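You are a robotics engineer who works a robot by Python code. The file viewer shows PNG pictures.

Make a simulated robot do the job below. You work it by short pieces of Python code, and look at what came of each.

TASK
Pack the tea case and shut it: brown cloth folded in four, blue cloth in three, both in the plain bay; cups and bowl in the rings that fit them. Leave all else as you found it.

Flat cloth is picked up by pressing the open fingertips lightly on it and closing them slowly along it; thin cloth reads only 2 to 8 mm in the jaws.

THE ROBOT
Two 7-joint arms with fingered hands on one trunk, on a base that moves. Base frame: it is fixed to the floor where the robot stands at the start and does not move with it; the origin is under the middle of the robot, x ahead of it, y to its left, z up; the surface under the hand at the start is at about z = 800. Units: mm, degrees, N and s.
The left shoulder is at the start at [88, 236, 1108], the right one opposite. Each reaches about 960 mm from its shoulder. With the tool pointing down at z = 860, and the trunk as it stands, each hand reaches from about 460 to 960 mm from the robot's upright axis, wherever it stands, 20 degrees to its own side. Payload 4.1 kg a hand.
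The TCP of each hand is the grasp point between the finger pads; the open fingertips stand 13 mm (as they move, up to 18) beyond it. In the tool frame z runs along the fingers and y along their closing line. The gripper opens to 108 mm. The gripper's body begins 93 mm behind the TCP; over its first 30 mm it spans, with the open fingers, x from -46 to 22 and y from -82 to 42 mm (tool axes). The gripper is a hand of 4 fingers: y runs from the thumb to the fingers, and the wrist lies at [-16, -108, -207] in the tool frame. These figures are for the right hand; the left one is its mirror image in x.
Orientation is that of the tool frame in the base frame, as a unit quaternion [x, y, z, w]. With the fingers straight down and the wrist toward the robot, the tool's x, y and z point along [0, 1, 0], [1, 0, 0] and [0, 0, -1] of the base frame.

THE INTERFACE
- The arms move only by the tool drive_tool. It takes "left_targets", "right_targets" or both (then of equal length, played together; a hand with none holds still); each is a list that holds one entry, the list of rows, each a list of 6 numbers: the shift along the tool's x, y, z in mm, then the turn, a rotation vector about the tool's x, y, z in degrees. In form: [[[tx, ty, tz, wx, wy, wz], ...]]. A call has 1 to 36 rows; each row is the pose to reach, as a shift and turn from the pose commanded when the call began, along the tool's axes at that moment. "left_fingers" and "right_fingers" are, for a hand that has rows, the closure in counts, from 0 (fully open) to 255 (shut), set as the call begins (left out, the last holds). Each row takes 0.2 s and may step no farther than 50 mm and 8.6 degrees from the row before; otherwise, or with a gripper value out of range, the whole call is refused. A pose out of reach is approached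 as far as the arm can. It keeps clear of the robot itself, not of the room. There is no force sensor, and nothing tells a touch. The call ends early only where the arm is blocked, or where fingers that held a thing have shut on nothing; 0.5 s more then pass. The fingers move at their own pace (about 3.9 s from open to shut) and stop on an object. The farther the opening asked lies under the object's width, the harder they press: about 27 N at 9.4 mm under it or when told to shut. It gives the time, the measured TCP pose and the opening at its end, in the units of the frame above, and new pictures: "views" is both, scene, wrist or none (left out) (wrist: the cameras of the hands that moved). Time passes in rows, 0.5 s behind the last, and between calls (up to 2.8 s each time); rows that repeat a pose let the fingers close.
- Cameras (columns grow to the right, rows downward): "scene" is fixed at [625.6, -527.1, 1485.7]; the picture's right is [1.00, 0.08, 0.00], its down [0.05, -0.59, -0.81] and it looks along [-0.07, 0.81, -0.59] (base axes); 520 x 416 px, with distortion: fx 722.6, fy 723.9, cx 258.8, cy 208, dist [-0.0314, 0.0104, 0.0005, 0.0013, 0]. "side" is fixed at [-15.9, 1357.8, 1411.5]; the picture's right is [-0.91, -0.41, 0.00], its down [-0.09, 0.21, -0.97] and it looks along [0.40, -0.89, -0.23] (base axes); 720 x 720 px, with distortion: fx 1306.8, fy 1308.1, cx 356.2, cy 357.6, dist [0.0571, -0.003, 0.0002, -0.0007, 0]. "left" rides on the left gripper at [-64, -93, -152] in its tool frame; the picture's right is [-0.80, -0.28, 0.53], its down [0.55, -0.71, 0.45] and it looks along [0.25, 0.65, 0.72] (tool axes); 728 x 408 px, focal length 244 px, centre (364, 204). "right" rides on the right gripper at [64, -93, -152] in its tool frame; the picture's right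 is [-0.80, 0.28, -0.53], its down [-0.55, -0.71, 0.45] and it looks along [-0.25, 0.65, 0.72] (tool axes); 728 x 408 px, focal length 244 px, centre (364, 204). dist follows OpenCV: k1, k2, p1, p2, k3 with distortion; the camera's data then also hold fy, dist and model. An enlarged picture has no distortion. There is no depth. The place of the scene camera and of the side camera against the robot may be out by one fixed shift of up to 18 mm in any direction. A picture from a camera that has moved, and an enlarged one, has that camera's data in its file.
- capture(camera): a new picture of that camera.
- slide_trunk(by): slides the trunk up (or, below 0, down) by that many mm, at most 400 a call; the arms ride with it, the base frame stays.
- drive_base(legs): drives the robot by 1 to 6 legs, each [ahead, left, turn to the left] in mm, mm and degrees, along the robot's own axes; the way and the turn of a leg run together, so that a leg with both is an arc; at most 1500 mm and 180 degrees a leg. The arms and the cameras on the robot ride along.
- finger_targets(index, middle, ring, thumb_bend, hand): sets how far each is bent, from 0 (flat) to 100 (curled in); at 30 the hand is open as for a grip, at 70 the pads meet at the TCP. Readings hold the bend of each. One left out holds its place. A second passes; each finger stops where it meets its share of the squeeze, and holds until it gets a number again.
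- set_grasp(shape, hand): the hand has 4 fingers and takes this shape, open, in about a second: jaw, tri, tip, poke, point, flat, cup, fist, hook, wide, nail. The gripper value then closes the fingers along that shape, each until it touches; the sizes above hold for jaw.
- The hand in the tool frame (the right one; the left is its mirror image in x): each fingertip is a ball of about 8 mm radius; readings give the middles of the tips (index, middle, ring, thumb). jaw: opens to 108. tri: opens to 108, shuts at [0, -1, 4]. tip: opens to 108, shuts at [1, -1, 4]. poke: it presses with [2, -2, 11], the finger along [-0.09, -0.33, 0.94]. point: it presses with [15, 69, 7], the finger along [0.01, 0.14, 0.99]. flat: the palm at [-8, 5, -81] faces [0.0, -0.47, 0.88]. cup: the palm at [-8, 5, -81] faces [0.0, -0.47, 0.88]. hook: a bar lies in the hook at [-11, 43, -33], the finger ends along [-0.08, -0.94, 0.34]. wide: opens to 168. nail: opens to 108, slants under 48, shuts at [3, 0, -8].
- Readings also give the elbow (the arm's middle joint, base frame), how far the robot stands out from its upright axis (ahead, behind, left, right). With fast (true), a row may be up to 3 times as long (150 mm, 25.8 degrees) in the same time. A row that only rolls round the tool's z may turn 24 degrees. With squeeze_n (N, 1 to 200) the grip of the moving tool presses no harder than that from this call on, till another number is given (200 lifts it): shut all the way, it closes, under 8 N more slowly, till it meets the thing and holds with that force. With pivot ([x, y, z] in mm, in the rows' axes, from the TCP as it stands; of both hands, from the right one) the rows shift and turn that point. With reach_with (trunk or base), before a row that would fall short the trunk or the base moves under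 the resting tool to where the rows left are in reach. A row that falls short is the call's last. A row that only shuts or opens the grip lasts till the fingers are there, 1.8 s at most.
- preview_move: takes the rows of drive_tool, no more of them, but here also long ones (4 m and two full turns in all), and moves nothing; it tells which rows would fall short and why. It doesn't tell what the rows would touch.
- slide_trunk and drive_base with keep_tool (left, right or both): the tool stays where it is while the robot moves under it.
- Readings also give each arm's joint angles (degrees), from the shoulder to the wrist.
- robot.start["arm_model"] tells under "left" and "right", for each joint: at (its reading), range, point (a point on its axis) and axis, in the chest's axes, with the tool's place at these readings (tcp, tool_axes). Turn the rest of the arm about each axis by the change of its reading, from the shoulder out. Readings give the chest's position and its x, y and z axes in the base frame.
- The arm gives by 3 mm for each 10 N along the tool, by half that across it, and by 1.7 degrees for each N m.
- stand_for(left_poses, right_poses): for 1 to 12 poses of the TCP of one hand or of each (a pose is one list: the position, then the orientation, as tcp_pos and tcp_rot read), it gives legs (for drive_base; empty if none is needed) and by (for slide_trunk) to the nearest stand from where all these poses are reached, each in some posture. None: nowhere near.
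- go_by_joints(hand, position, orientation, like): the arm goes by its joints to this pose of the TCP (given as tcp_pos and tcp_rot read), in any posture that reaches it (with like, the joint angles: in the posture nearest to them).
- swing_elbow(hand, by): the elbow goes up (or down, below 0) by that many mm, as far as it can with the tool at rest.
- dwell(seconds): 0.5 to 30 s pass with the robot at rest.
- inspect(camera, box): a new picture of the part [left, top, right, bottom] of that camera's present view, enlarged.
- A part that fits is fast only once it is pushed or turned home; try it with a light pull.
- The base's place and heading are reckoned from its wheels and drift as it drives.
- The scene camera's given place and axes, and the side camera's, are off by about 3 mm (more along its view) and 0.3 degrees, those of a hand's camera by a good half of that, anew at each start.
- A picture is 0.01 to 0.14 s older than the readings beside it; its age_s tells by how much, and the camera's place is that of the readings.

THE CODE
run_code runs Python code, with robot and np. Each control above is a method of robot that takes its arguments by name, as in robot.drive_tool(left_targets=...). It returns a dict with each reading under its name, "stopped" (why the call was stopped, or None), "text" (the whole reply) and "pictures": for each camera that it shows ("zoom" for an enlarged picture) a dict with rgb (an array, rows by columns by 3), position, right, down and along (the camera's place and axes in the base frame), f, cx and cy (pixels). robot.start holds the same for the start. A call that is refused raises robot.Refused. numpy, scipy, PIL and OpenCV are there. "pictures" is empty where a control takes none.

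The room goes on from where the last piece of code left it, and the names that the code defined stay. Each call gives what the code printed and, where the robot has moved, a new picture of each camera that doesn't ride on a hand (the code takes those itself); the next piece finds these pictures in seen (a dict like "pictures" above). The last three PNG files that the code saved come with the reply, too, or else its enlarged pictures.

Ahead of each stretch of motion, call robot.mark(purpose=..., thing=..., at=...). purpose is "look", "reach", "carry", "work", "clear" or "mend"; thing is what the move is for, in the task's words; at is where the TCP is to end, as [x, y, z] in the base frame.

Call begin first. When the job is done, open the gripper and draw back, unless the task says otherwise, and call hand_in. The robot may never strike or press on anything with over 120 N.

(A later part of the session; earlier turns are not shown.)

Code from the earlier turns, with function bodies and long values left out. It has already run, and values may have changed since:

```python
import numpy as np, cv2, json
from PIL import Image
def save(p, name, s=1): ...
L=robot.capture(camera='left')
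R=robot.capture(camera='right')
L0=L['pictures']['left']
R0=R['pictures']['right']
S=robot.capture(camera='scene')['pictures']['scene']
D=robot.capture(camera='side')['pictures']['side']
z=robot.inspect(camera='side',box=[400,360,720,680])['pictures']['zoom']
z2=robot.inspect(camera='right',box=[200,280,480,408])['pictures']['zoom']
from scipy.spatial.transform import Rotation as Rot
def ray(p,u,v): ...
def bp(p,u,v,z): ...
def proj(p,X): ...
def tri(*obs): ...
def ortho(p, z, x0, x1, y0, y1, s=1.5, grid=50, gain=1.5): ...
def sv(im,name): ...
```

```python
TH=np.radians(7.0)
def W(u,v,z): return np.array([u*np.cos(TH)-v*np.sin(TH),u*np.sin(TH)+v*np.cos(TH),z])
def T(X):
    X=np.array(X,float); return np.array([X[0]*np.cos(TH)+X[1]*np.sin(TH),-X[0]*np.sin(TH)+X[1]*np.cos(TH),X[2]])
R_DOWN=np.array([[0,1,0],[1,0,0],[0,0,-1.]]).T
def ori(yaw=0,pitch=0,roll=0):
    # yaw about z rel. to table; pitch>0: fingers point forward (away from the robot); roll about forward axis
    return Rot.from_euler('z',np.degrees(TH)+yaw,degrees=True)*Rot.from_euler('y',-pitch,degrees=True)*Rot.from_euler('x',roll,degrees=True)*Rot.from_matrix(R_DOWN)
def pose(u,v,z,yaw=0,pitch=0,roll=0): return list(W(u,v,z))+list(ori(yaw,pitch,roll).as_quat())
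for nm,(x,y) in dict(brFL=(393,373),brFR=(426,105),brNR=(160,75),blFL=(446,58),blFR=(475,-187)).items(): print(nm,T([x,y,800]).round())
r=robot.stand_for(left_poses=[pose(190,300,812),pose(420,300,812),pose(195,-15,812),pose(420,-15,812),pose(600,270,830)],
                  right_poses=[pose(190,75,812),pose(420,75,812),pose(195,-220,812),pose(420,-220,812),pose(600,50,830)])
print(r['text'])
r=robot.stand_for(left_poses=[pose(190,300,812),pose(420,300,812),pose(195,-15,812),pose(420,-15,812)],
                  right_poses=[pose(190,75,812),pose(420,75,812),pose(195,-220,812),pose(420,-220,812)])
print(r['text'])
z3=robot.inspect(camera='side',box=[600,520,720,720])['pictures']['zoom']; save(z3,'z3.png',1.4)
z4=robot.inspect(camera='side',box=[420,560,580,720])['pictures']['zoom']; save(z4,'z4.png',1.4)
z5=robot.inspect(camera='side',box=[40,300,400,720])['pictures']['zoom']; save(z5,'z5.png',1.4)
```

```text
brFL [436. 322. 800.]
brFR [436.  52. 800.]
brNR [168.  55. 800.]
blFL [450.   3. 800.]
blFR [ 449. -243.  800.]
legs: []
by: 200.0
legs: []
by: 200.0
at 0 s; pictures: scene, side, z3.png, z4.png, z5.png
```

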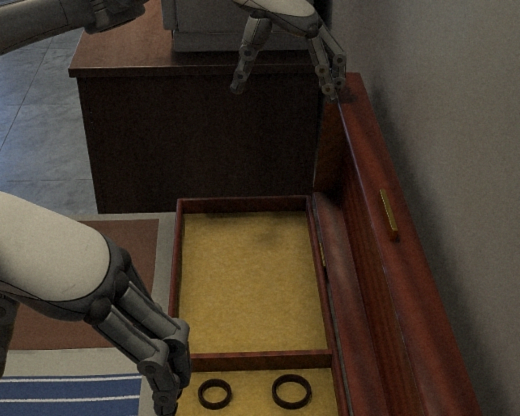

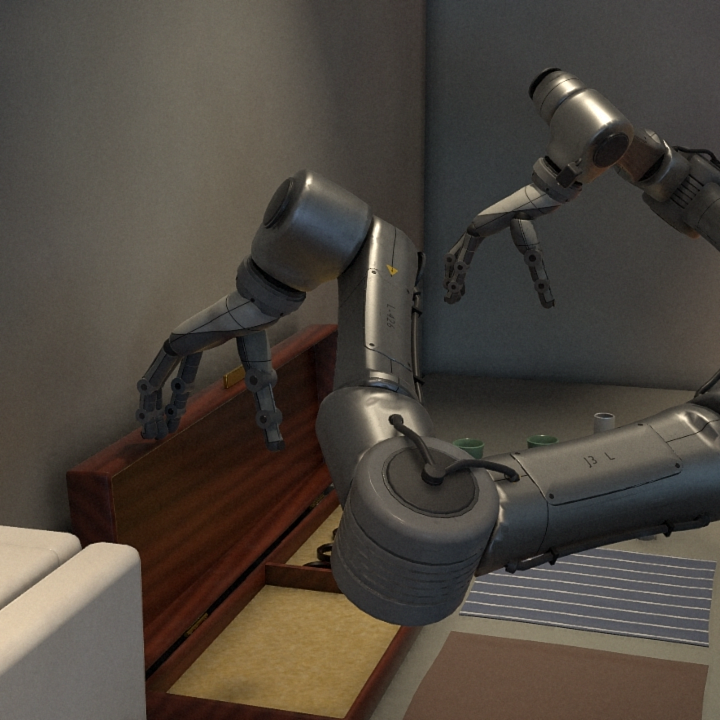

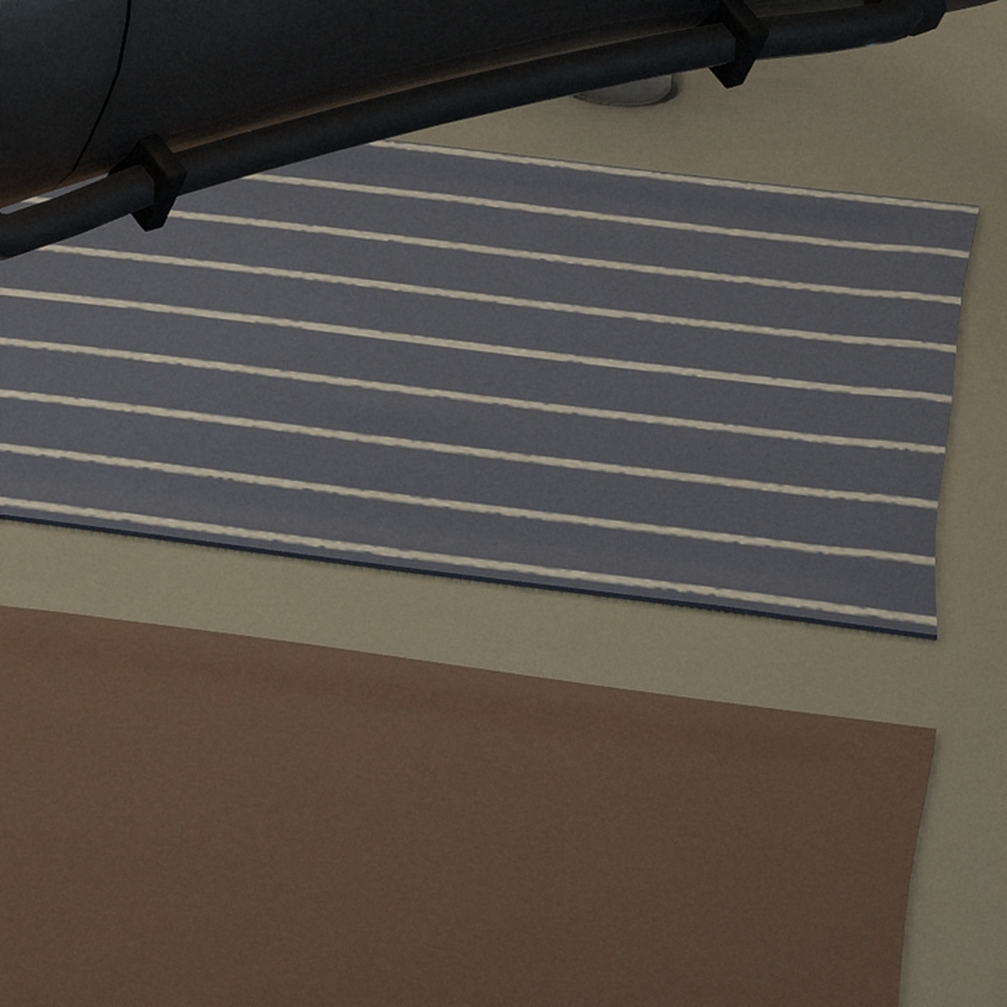

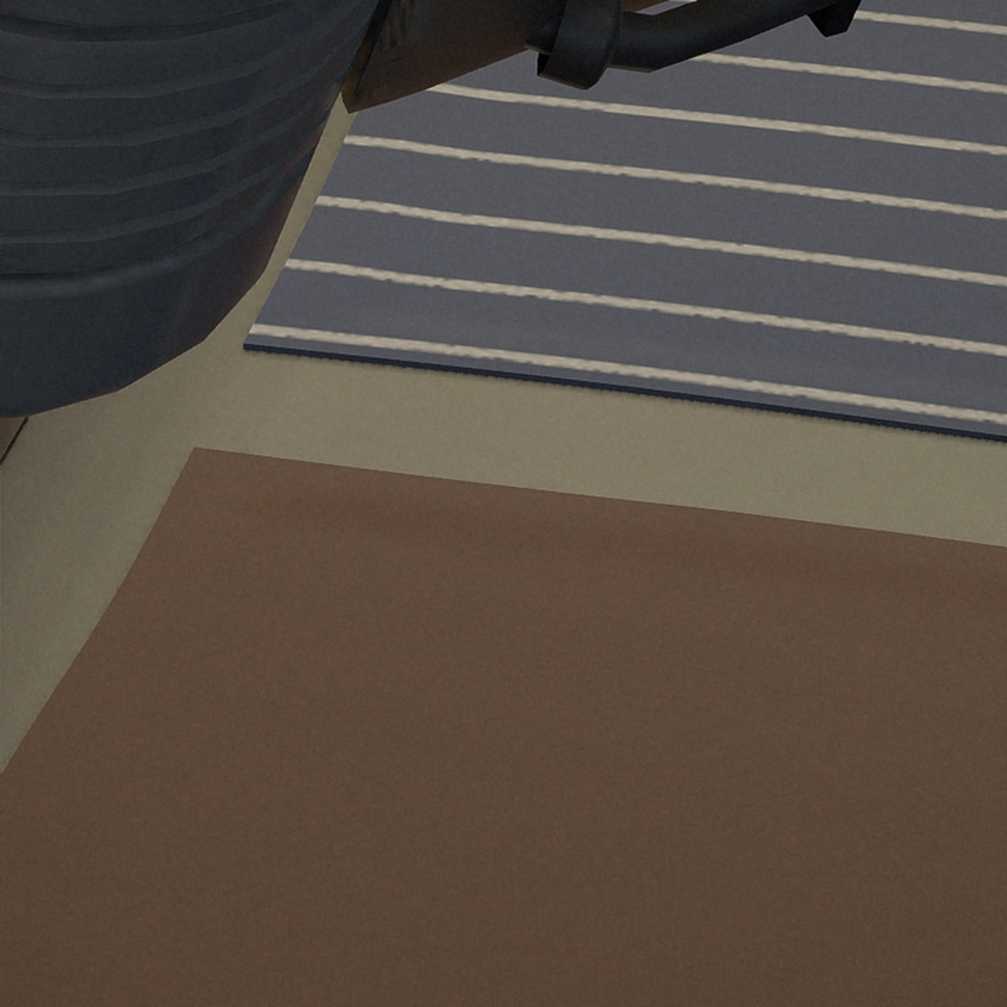

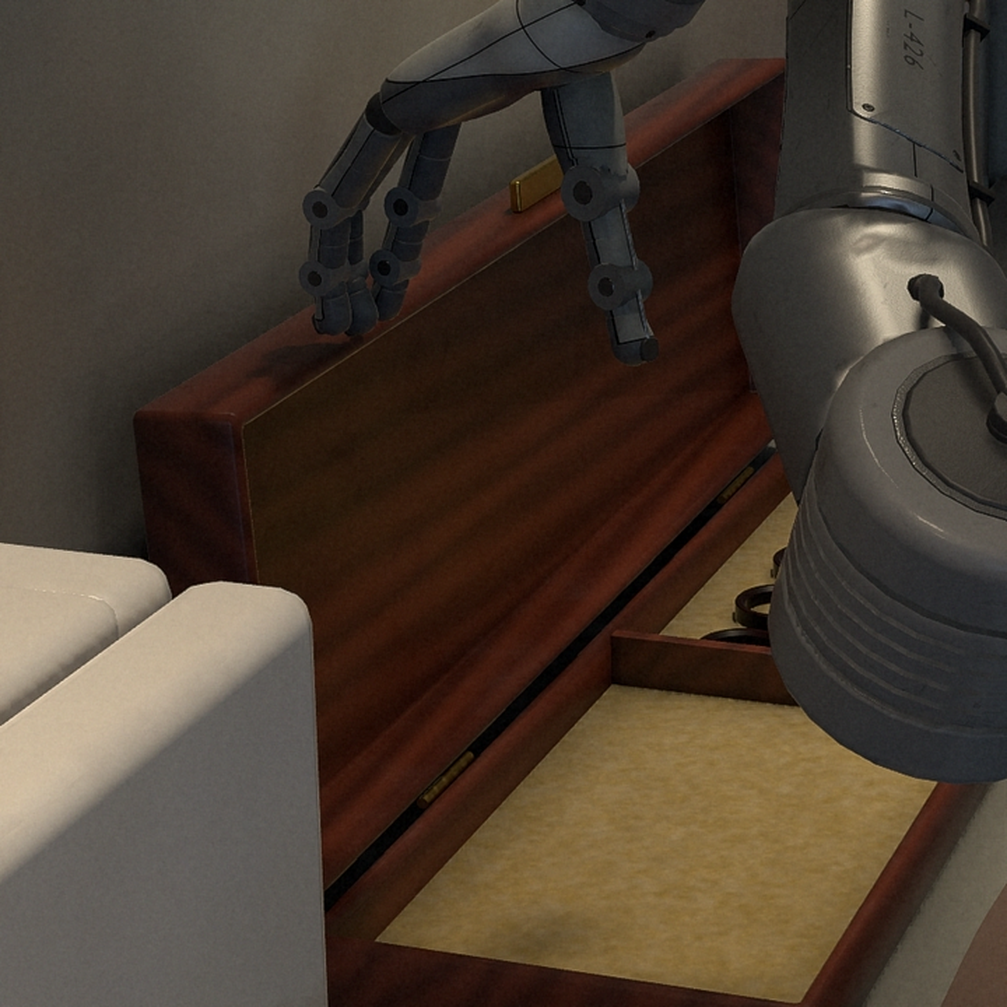

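```python
from scipy.optimize import least_squares
AM=robot.start['arm_model']
def fk(hand,q,full=False):
    m=AM[hand]; R=np.eye(3); t=np.zeros(3); pts=[]
    for i in range(7):
        a=np.array(m['axis'][i]); a=a/np.linalg.norm(a); p=np.array(m['point'][i])
        pts.append(R@p+t)
        Ri=Rot.from_rotvec(a*np.radians(q[i]-m['at'][i])).as_matrix()
        t=R@(p-Ri@p)+t; R=R@Ri
    P=R@np.array(m['tcp'])+t; A=R@np.array(m['tool_axes']).T
    return (P,A,pts) if full else (P,A)
def ik(hand,P,A,q0,w=0.02):
    rg=np.array(AM[hand]['range']); q0=np.clip(q0,rg[:,0]+1,rg[:,1]-1)
    mid=rg.mean(1); half=(rg[:,1]-rg[:,0])/2
    def f(q):
        p,a=fk(hand,q)
        return np.r_[p-P,300*Rot.from_matrix(a@A.T).as_rotvec(),w*(q-q0),1.5*((q-mid)/half)**6]
    s=least_squares(f,q0,bounds=(rg[:,0],rg[:,1]),max_nfev=60)
    r=f(s.x); return s.x,np.linalg.norm(r[:6]),np.min(np.minimum(s.x-rg[:,0],rg[:,1]-s.x))
def chk(hand,u,v,z,su,sv_,dz,yaw=0,pitch=0,roll=0,q0=None):
    P=np.array([u-su-4,v-sv_,z-1098-dz]); A=(Rot.from_euler('z',-TH)*ori(yaw,pitch,roll)).as_matrix()
    q,e,mg=ik(hand,P,A,np.array(AM[hand]['at']) if q0 is None else q0)
    el=fk(hand,q,True)[2][3]
    return q,e,mg,el+np.array([su+4,sv_,1098+dz])
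tests=[('left',190,300,812),('left',420,300,812),('left',195,-15,812),('left',420,-15,812),('left',620,270,830),('right',190,75,812),('right',420,75,812),('right',195,-220,812),('right',620,50,830),('right',625,-45,850),('right',450,-590,850)]
for su,dz in [(0,200),(-100,200),(-150,150),(-200,100),(-200,200),(-250,50),(-250,150),(-300,0)]:
    print('stand',su,dz)
    for t in tests:
        q,e,mg,el=chk(*t,su,40,dz)
        print('  ',t,'err %.1f margin %.0f'%(e,mg),q.round(),el.round())
```

```text
7.  -26. -105.   85.] [ 58. 322. 927.]
   ('left', 420, -15, 812) err 0.0 margin 27 [ 39.  16. -79. 100.   3. -88.  90.] [ 230.  329. 1013.]
   ('left', 620, 270, 830) err 0.0 margin 57 [ 38.  37. -53.  85.  23. -58.  56.] [ 224.  464. 1069.]
   ('right', 190, 75, 812) err 0.0 margin 12 [  70.    4. -109.  118. -151.  103.  -42.] [ 330. -125. 1148.]
   ('right', 420, 75, 812) err 0.0 margin 12 [  66.   22.  -90.   96. -152.   78.  -79.] [ 341. -242. 1163.]
   ('right', 195, -220, 812) err 0.2 margin 0 [ -34.   27.   -2.  137. -164.   63. -167.] [-228. -355. 1004.]
   ('right', 620, 50, 830) err 0.0 margin 24 [  68.   20.  -79.   59. -140.   55. -110.] [ 349. -222. 1177.]
   ('right', 625, -45, 850) err 0.0 margin 25 [  65.   32.  -75.   69. -139.   54. -115.] [ 334. -310. 1185.]
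   ('right', 450, -590, 850) err 39.0 margin 0 [  38.   86.  -79.   76.  -90.   10. -172.] [  89. -567. 1282.]
stand -150 150
   ('left', 190, 300, 812) err 0.0 margin 1 [ -9.  58. -53. 143. -12. -74.  72.] [-114.  590. 1026.]
   ('left', 420, 300, 812) err 0.0 margin 27 [ 21.  50. -49. 117.  15. -69.  64.] [  66.  550. 1016.]
   ('left', 195, -15, 812) err 0.0 margin 5 [  18.   10.  -82.  121.  -19. -110.   80.] [ 50. 308. 887.]
   ('left', 420, -15, 812) err 0.0 margin 27 [ 46.  17. -75. 100.  11. -88.  87.] [217. 326. 998.]
   ('left', 620, 270, 830) err 0.0 margin 56 [ 46.  37. -53.  79.  30. -59.  52.] [ 213.  450. 1053.]
   ('right', 190, 75, 812) err 0.0 margin 13 [  73.   12. -101.  121. -148.  102.  -51.] [ 302. -165. 1135.]
   ('right', 420, 75, 812) err 0.0 margin 17 [  69.   25.  -83.   94. -147.   76.  -87.] [ 299. -253. 1139.]
   ('right', 195, -220, 812) err 0.1 margin 0 [  -4.   62.  -30.  142. -164.   73. -121.] [ -74. -530. 1052.]
   ('right', 620, 50, 830) err 0.0 margin 31 [  72.   18.  -75.   50. -133.   53. -121.] [ 308. -204. 1152.]
   ('right', 625, -45, 850) err 0.0 margin 33 [  69.   31.  -72.   60. -131.   53. -126.] [ 298. -291. 1160.]
   ('right', 450, -590, 850) err 45.0 margin 0 [  43.   86.  -76.   74.  -90.   18. -172.] [  56. -562. 1243.]
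stand -200 100
   ('left', 190, 300, 812) err 0.4 margin 0 [-12.  -8.  -6. 144.  -7. -96.  -5.] [-175.  223.  821.]
   ('left', 420, 300, 812) err 0.0 margin 30 [ 29.  51. -48. 114.  24. -72.  61.] [ 62. 546. 994.]
   ('left', 195, -15, 812) err 0.0 margin 4 [  56.   19.  -96.  129.   17. -111.  117.] [205. 319. 995.]
   ('left', 420, -15, 812) err 0.0 margin 27 [ 53.  18. -71.  97.  18. -88.  84.] [199. 320. 987.]
   ('left', 620, 270, 830) err 0.0 margin 56 [ 54.  35. -53.  70.  37. -59.  47.] [ 200.  426. 1041.]
   ('right', 190, 75, 812) err 0.0 margin 15 [  76.   19.  -92.  122. -144.  100.  -60.] [ 263. -204. 1118.]
   ('right', 420, 75, 812) err 0.0 margin 23 [  72.   26.  -78.   89. -141.   75.  -96.] [ 257. -256. 1116.]
   ('right', 195, -220, 812) err 0.0 margin 3 [  27.   74.  -53.  141. -154.   74. -102.] [   3. -550. 1104.]
   ('right', 620, 50, 830) err 0.0 margin 33 [  76.   14.  -70.   35. -126.   52. -134.] [ 264. -170. 1126.]
   ('right', 625, -45, 850) err 0.0 margin 35 [  74.   27.  -69.   47. -124.   53. -137.] [ 261. -260. 1133.]
   ('right', 450, -590, 850) err 52.9 margin 0 [  49.   84.  -75.   70.  -90.   25. -172.] [  28. -554. 1202.]
stand -200 200
   ('left', 190, 300, 812) err 0.0 margin 13 [ -4.  54. -52. 131.  -9. -67.  71.] [-135.  572. 1050.]
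   ('left', 420, 300, 812) err 0.0 margin 42 [ 24.  45. -50. 102.  15. -61.  60.] [  41.  518. 1048.]
   ('left', 195, -15, 812) err 0.0 margin 15 [  30.   15.  -87.  113.   -8. -100.   94.] [ 72. 335. 973.]
   ('left', 420, -15, 812) err 0.0 margin 37 [ 45.  14. -74.  85.  10. -77.  84.] [ 163.  305. 1041.]
   ('left', 620, 270, 830) err 0.0 margin 51 [ 51.  28. -57.  56.  34. -47.  46.] [ 193.  389. 1104.]
   ('right', 190, 75, 812) err 0.0 margin 10 [  67.   16. -100.  112. -154.   93.  -60.] [ 241. -203. 1156.]
   ('right', 420, 75, 812) err 0.0 margin 17 [  67.   21.  -85.   78. -147.   66.  -92.] [ 244. -233. 1168.]
   ('right', 195, -220, 812) err 0.2 margin 0 [  -6.   50.  -23.  129. -164.   68. -135.] [-140. -484. 1040.]
   ('right', 620, 50, 830) err 0.9 margin 6 [  70.   -0.  -39.    8. -149.   38. -151.] [ 237.  -97. 1179.]
   ('right', 625, -45, 850) err 0.0 margin 30 [  68.   19.  -70.   32. -124.   41. -142.] [ 251. -218. 1181.]
   ('right', 450, -590, 850) err 56.6 margin 0 [  46.   76.  -81.   62.  -90.   16. -172.] [  53. -539. 1252.]
stand -250 50
   ('left', 190, 300, 812) err 0.1 margin 0 [   0.   13.  -13.  144.    2. -105.   18.] [-148.  356.  774.]
   ('left', 420, 300, 812) err 0.0 margin 35 [ 38.  51. -47. 109.  32. -74.  58.] [ 55. 536. 975.]
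   ('left', 195, -15, 812) err 0.0 margin 7 [  64.   22.  -90.  130.   27. -108.  116.] [ 186.  327. 1002.]
   ('left', 420, -15, 812) err 0.0 margin 29 [ 59.  18. -68.  93.  25. -86.  80.] [176. 311. 978.]
   ('left', 620, 270, 830) err 0.0 margin 55 [ 63.  32. -54.  57.  45. -58.  39.] [ 185.  388. 1036.]
   ('right', 190, 75, 812) err 0.0 margin 18 [  78.   25.  -84.  120. -138.   97.  -69.] [ 218. -235. 1101.]
   ('right', 420, 75, 812) err 0.0 margin 28 [  76.   27.  -74.   81. -136.   73. -104.] [ 214. -251. 1094.]
   ('right', 195, -220, 812) err 0.0 margin 7 [  42.   77.  -57.  137. -143.   72. -103.] [  -8. -545. 1106.]
   ('right', 620, 50, 830) err 2.1 margin 0 [  81.    2.  -14.    8. -164.   49. -159.] [ 210. -102. 1109.]
   ('right', 625, -45, 850) err 0.1 margin 18 [  79.   20.  -64.   27. -117.   51. -154.] [ 221. -204. 1108.]
   ('right', 450, -590, 850) err 63.0 margin 0 [  57.   81.  -75.   65.  -90.   32. -172.] [   5. -543. 1162.]
stand -250 150
   ('left', 190, 300, 812) err 0.0 margin 10 [  4.  55. -49. 134.   2. -74.  68.] [-132.  578. 1012.]
   ('left', 420, 300, 812) err 0.0 margin 45 [ 32.  45. -50.  99.  23. -64.  58.] [  35.  513. 1026.]
   ('left', 195, -15, 812) err 0.0 margin 13 [  40.   17.  -84.  116.    3. -102.   96.] [ 83. 336. 967.]
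   ('left', 420, -15, 812) err 0.0 margin 37 [ 52.  14. -70.  82.  17. -76.  80.] [ 144.  296. 1027.]
   ('left', 620, 270, 830) err 0.0 margin 40 [ 61.  24. -59.  42.  45. -45.  37.] [ 181.  348. 1101.]
   ('right', 190, 75, 812) err 0.0 margin 14 [  69.   22.  -91.  112. -150.   91.  -69.] [ 200. -233. 1133.]
   ('right', 420, 75, 812) err 0.0 margin 22 [  70.   22.  -80.   73. -142.   65. -101.] [ 204. -232. 1143.]
   ('right', 195, -220, 812) err 0.0 margin 7 [  32.   69.  -60.  129. -157.   67. -103.] [ -20. -533. 1134.]
   ('right', 620, 50, 830) err 23.6 margin 0 [  74.    1.  -19.    7. -164.   39. -156.] [ 199. -104. 1160.]
   ('right', 625, -45, 850) err 1.9 margin 0 [  72.    8.   -9.    9. -164.   41. -169.] [ 209. -156. 1161.]
   ('right', 450, -590, 850) err 65.5 margin 0 [  52.   75.  -80.   59.  -90.   22. -172.] [  25. -530. 1216.]
stand -300 0
   ('left', 190, 300, 812) err 0.1 margin 0 [ 17.  51. -30. 144.  26. -96.  59.] [-102.  561.  869.]
   ('left', 420, 300, 812) err 0.0 margin 40 [ 47.  50. -46. 102.  39. -75.  54.] [ 44. 520. 957.]
   ('left', 195, -15, 812) err 0.0 margin 10 [  69.   25.  -83.  127.   34. -105.  110.] [151. 336. 994.]
   ('left', 420, -15, 812) err 0.0 margin 31 [ 66.  18. -64.  85.  31. -84.  75.] [146. 295. 969.]
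   ('left', 620, 270, 830) err 0.1 margin 26 [ 77.  23. -62.  28.  63. -51.  24.] [ 169.  304. 1053.]
   ('right', 190, 75, 812) err 0.0 margin 21 [  81.   29.  -78.  115. -133.   94.  -78.] [ 169. -257. 1082.]
   ('right', 420, 75, 812) err 0.0 margin 34 [  80.   26.  -71.   72. -130.   71. -113.] [ 170. -239. 1071.]
   ('right', 195, -220, 812) err 0.0 margin 13 [  52.   78.  -58.  131. -132.   70. -108.] [ -36. -538. 1092.]
   ('right', 620, 50, 830) err 35.7 margin 0 [  85.    4.  -12.    7. -164.   48. -162.] [ 165. -108. 1087.]
   ('right', 625, -45, 850) err 18.8 margin 0 [  84.   11.   -5.    7. -164.   50. -172.] [ 173. -156. 1096.]
   ('right', 450, -590, 850) err 76.0 margin 0 [  64.   78.  -76.   59.  -90.   37. -172.] [ -15. -527. 1124.]
at 0 s; pictures: none, as the robot has not moved
```

```python
robot.mark(purpose='reach',thing='brown cloth',at=[float(a) for a in W(302,187,815)])
r=robot.slide_trunk(by=130)
L1=robot.capture(camera='left')['pictures']['left']; R1=robot.capture(camera='right')['pictures']['right']
S1=robot.capture(camera='scene')['pictures']['scene']; D1=robot.capture(camera='side')['pictures']['side']
st1=r
r=robot.drive_base(legs=[[-185,55,7.1]])
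print(r['text']); st=r; st2=r
L2=robot.capture(camera='left')['pictures']['left']; R2=robot.capture(camera='right')['pictures']['right']
def saveg(p,name,s=2,g=1.6):
    im=np.clip(p['rgb'].astype(float)*g,0,255).astype(np.uint8); im=cv2.resize(im,None,fx=s,fy=s,interpolation=cv2.INTER_CUBIC); sv(im,name)
saveg(R1,'r1.png'); saveg(L2,'l2.png'); saveg(R2,'r2.png')
```

```text
clock: 4.4
left_tcp_pos: [367.1, 425.3, 1193.4]
left_tcp_rot: [0.663, 0.748, -0.001, -0.001]
left_grip_width: 107.6
left_shape: jaw
left_bend: [30.0, 30.0, 30.0, 30.0]
left_fingertips: [[-9.3, 60.7, 3.8], [9.9, 62.4, 4.4], [26.8, 61.7, -0.4], [7.6, -60.7, 2.0]]
left_joint angles: [56.2, 71.0, -24.8, 126.2, 69.5, -97.5, 57.9]
left_elbow: [43.0, 632.0, 1224.0]
right_tcp_pos: [319.3, -100.2, 1244.1]
right_tcp_rot: [0.664, 0.748, -0.001, 0.0]
right_grip_width: 107.9
right_shape: jaw
right_bend: [30.0, 30.0, 30.0, 30.0]
right_fingertips: [[9.2, 61.2, 4.1], [-10.3, 62.2, 4.1], [-28.0, 61.6, -0.1], [-7.2, -60.1, 2.2]]
right_joint angles: [87.3, 75.5, -43.4, 120.9, -94.5, 97.6, -115.6]
right_elbow: [182.0, -445.0, 1353.0]
trunk travel left (down, up): [-735.0, 205.0]
robot x, y, heading: [-194.3, 43.9, 6.9]
stands out: [680.0, 290.0, 640.0, 600.0]
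chest position: [-185.4, 44.9, 1228.3]
chest axes: [[0.993, 0.1183, -0.0039], [-0.1183, 0.993, -0.0003], [0.0038, 0.0008, 1.0]]
at 4 s; pictures: scene, side, r1.png, l2.png, r2.png
```

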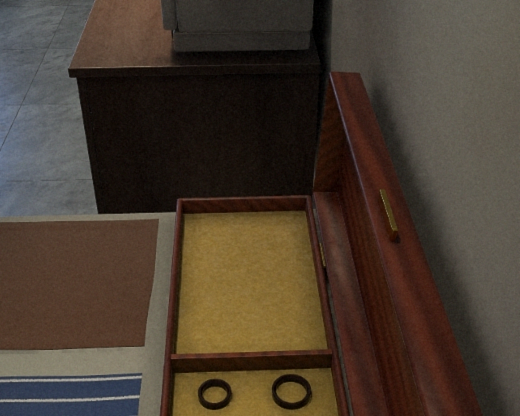

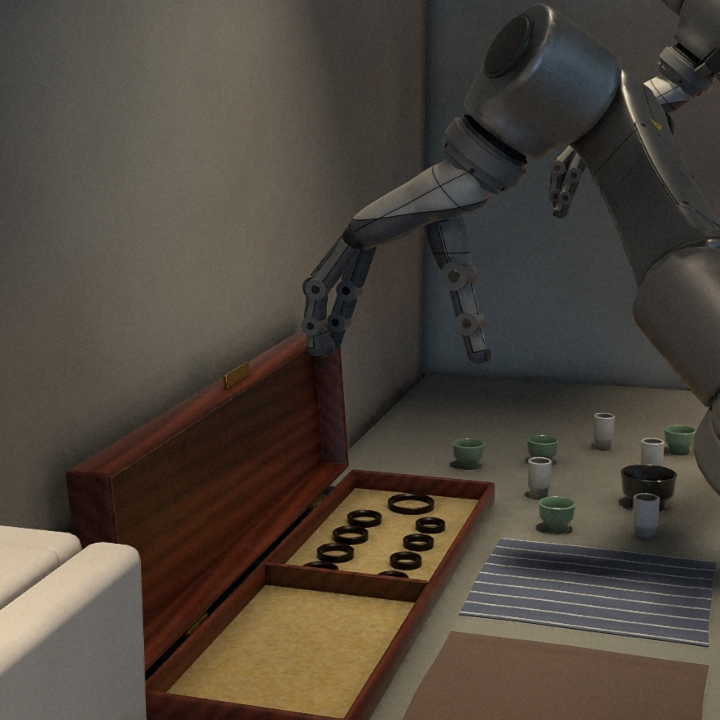

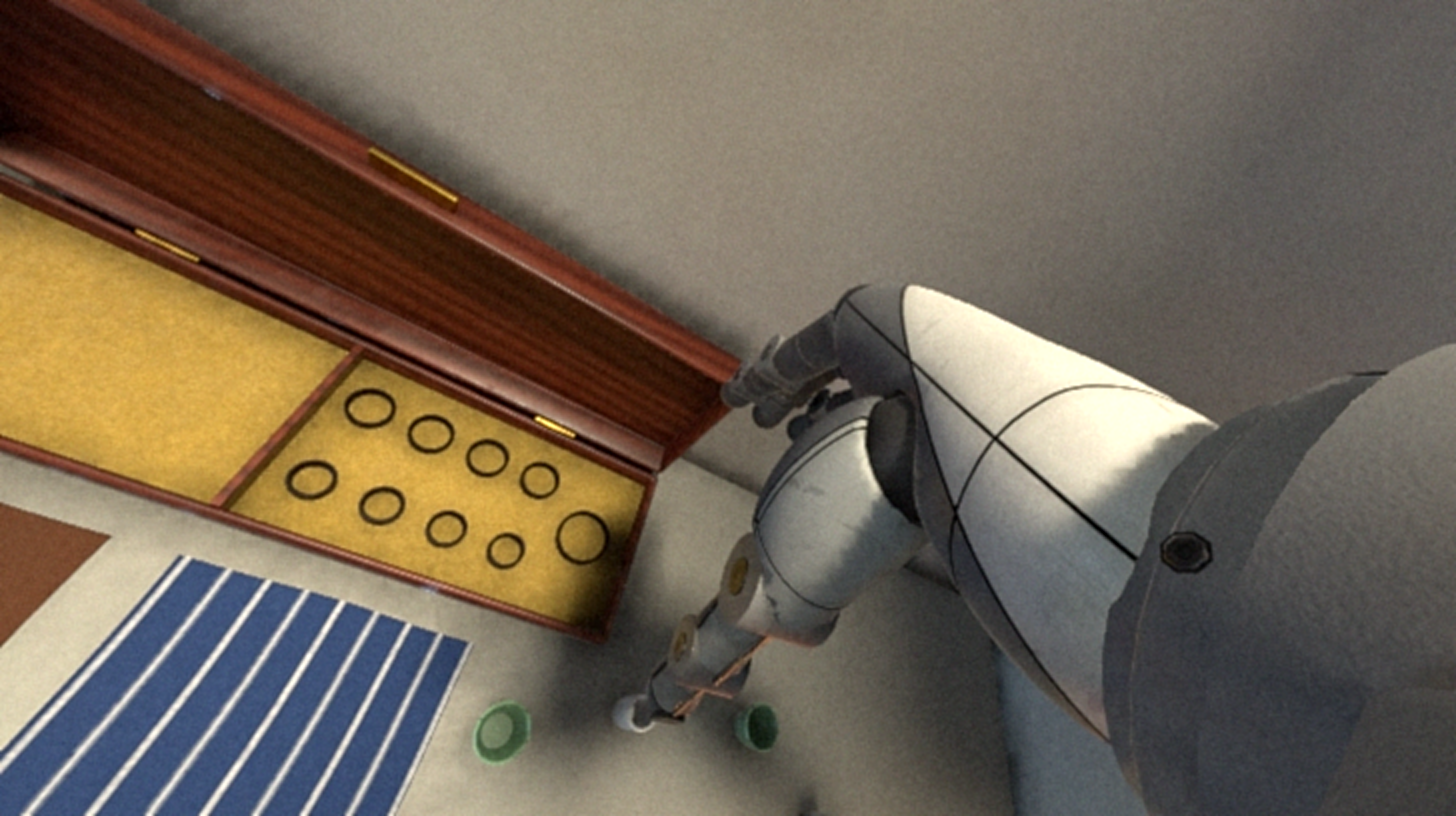

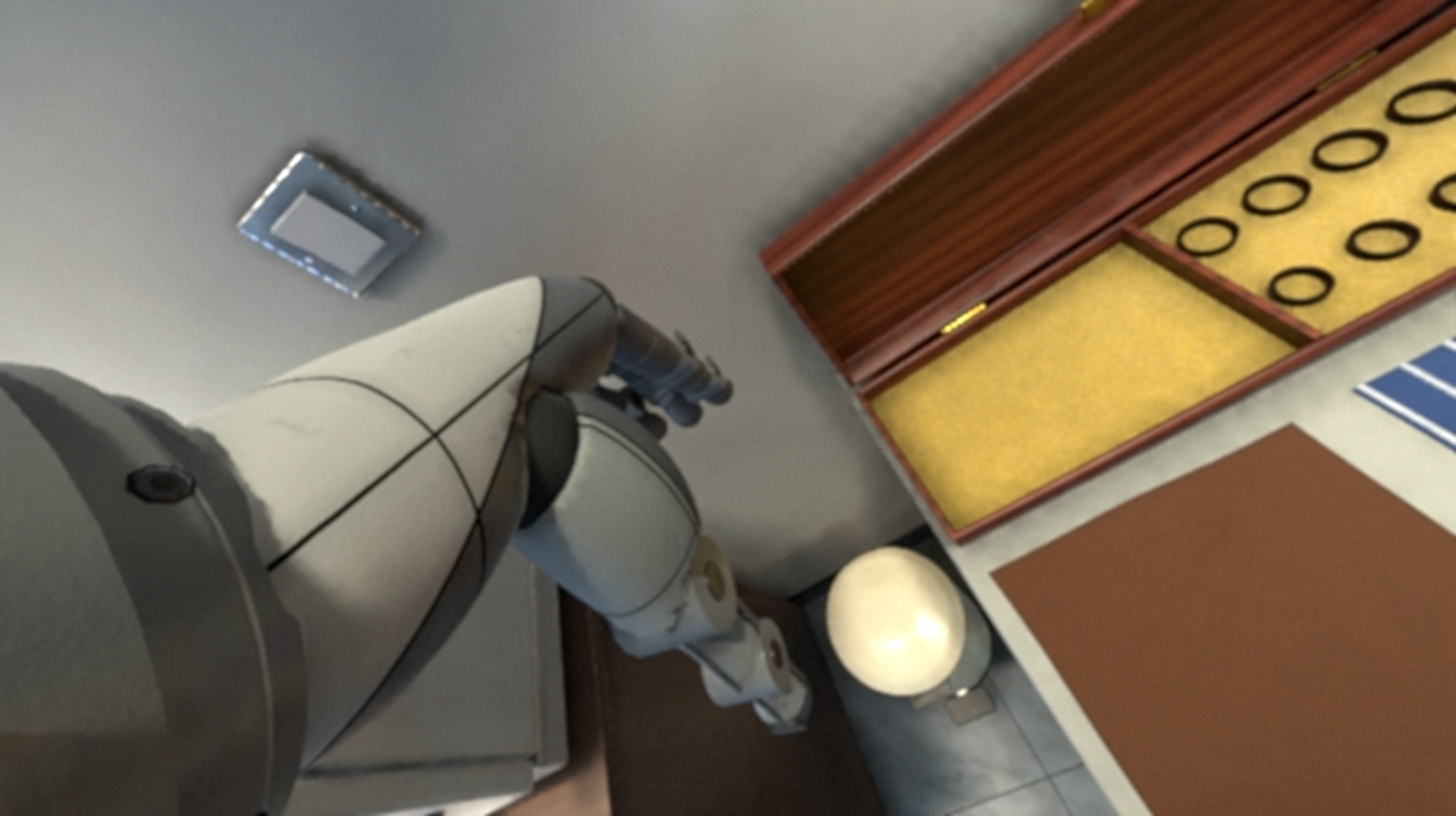

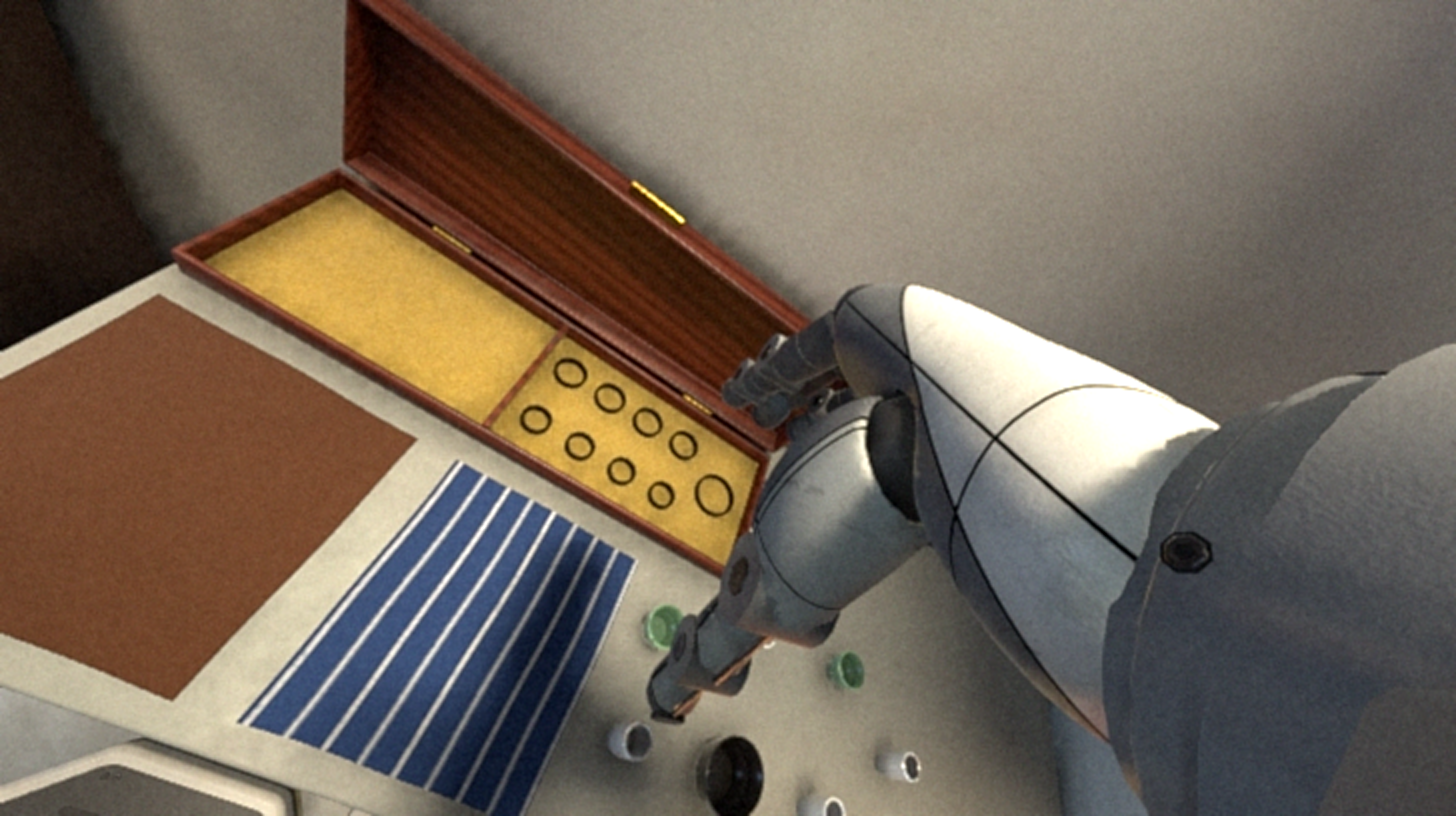

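```python
S2=robot.capture(camera='scene')['pictures']['scene']; D2=robot.capture(camera='side')['pictures']['side']
def zoom(cam,box): return robot.inspect(camera=cam,box=[int(b) for b in box])['pictures']['zoom']
Dc=zoom('side',[440,350,720,630]); saveg(Dc,'a.png',1.6,1.6)
Dk=zoom('side',[240,430,520,710]); saveg(Dk,'b.png',1.6,1.6)
Rc=zoom('right',[270,268,520,408]); saveg(Rc,'c.png',2,1.8)
```

```text
at 4 s; pictures: a.png, b.png, c.png
```

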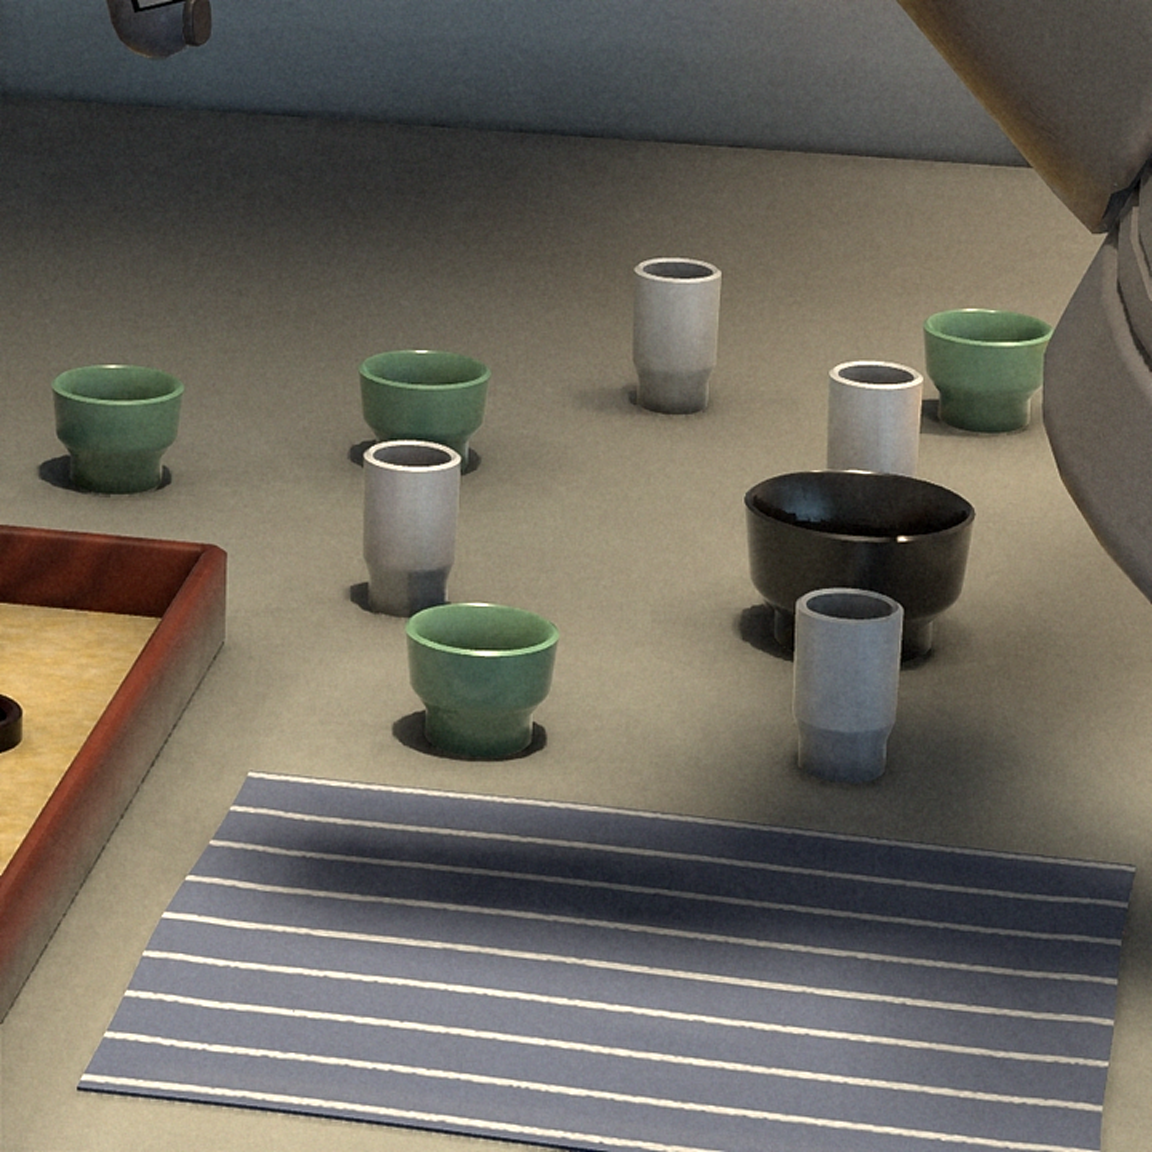

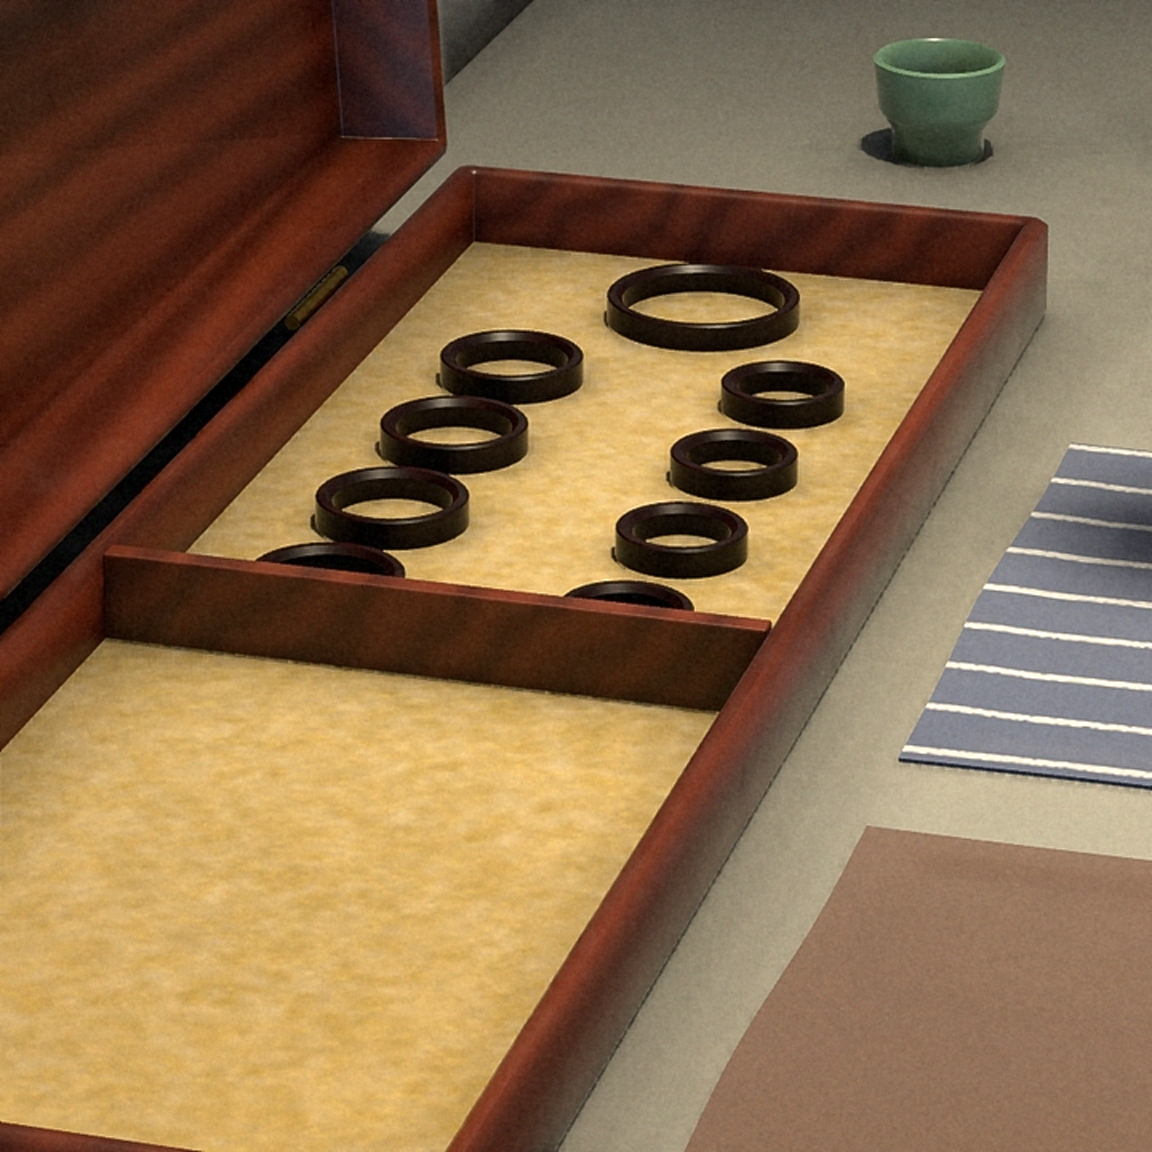

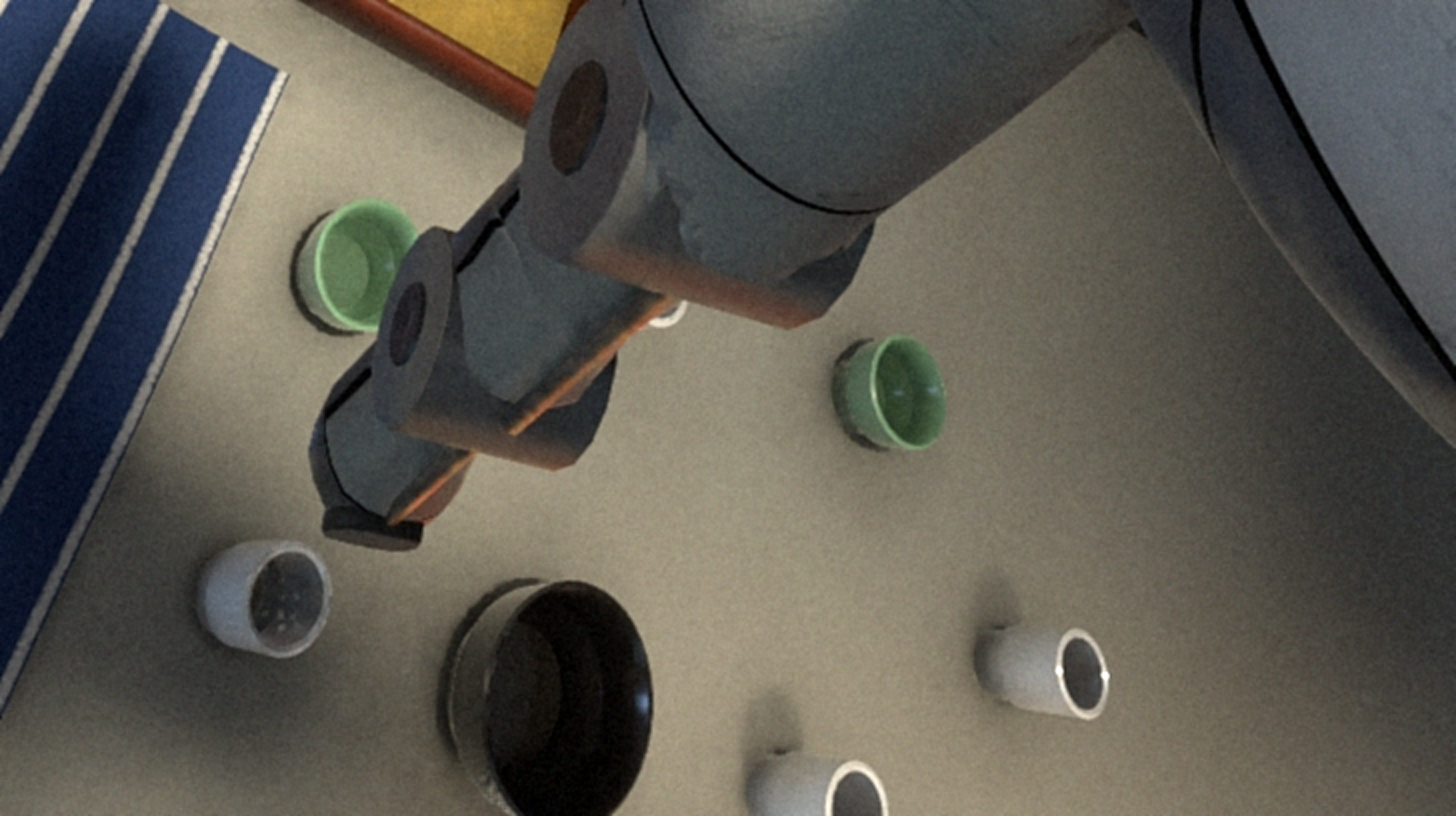

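```python
def orthoT(p,z,u0,u1,v0,v1,s=1.5,grid=50,gain=1.6,shift=(0,0,0)):
    us=np.arange(u1,u0,-1/s); vs=np.arange(v1,v0,-1/s)
    U,V=np.meshgrid(us,vs,indexing='ij')
    P=np.stack([U.ravel()*np.cos(TH)-V.ravel()*np.sin(TH),U.ravel()*np.sin(TH)+V.ravel()*np.cos(TH),np.full(U.size,z)],1)
    uv=proj(p,P); dep=(P-np.array(p['position']))@np.array(p['along'])
    uv[dep<=1]=-100
    im=cv2.remap(p['rgb'],uv[:,0].reshape(U.shape).astype(np.float32),uv[:,1].reshape(U.shape).astype(np.float32),cv2.INTER_CUBIC)
    im=np.clip(im.astype(float)*gain,0,255).astype(np.uint8)
    if grid:
        ov=im.copy()
        for x in np.arange(np.ceil(u0/grid)*grid,u1,grid):
            r=int(round((u1-x)*s)); cv2.line(ov,(0,r),(im.shape[1],r),(255,255,255),1)
            for I in (im,ov): cv2.putText(I,str(int(x)),(2,r-2),0,0.4,(255,0,255),1)
        for y in np.arange(np.ceil(v0/grid)*grid,v1,grid):
            c=int(round((v1-y)*s)); cv2.line(ov,(c,0),(c,im.shape[0]),(255,255,255),1)
            for I in (im,ov): cv2.putText(I,str(int(y)),(c+2,12),0,0.4,(255,0,255),1)
        im=cv2.addWeighted(im,0.75,ov,0.25,0)
    return im
sv(orthoT(R2,800,100,750,-400,400,1.8),'o1.png'); sv(orthoT(L2,800,100,750,-400,400,1.8),'o2.png'); sv(orthoT(R1,800,100,750,-400,400,1.8),'o3.png')
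```

```text
at 4 s; pictures: o1.png, o2.png, o3.png
```

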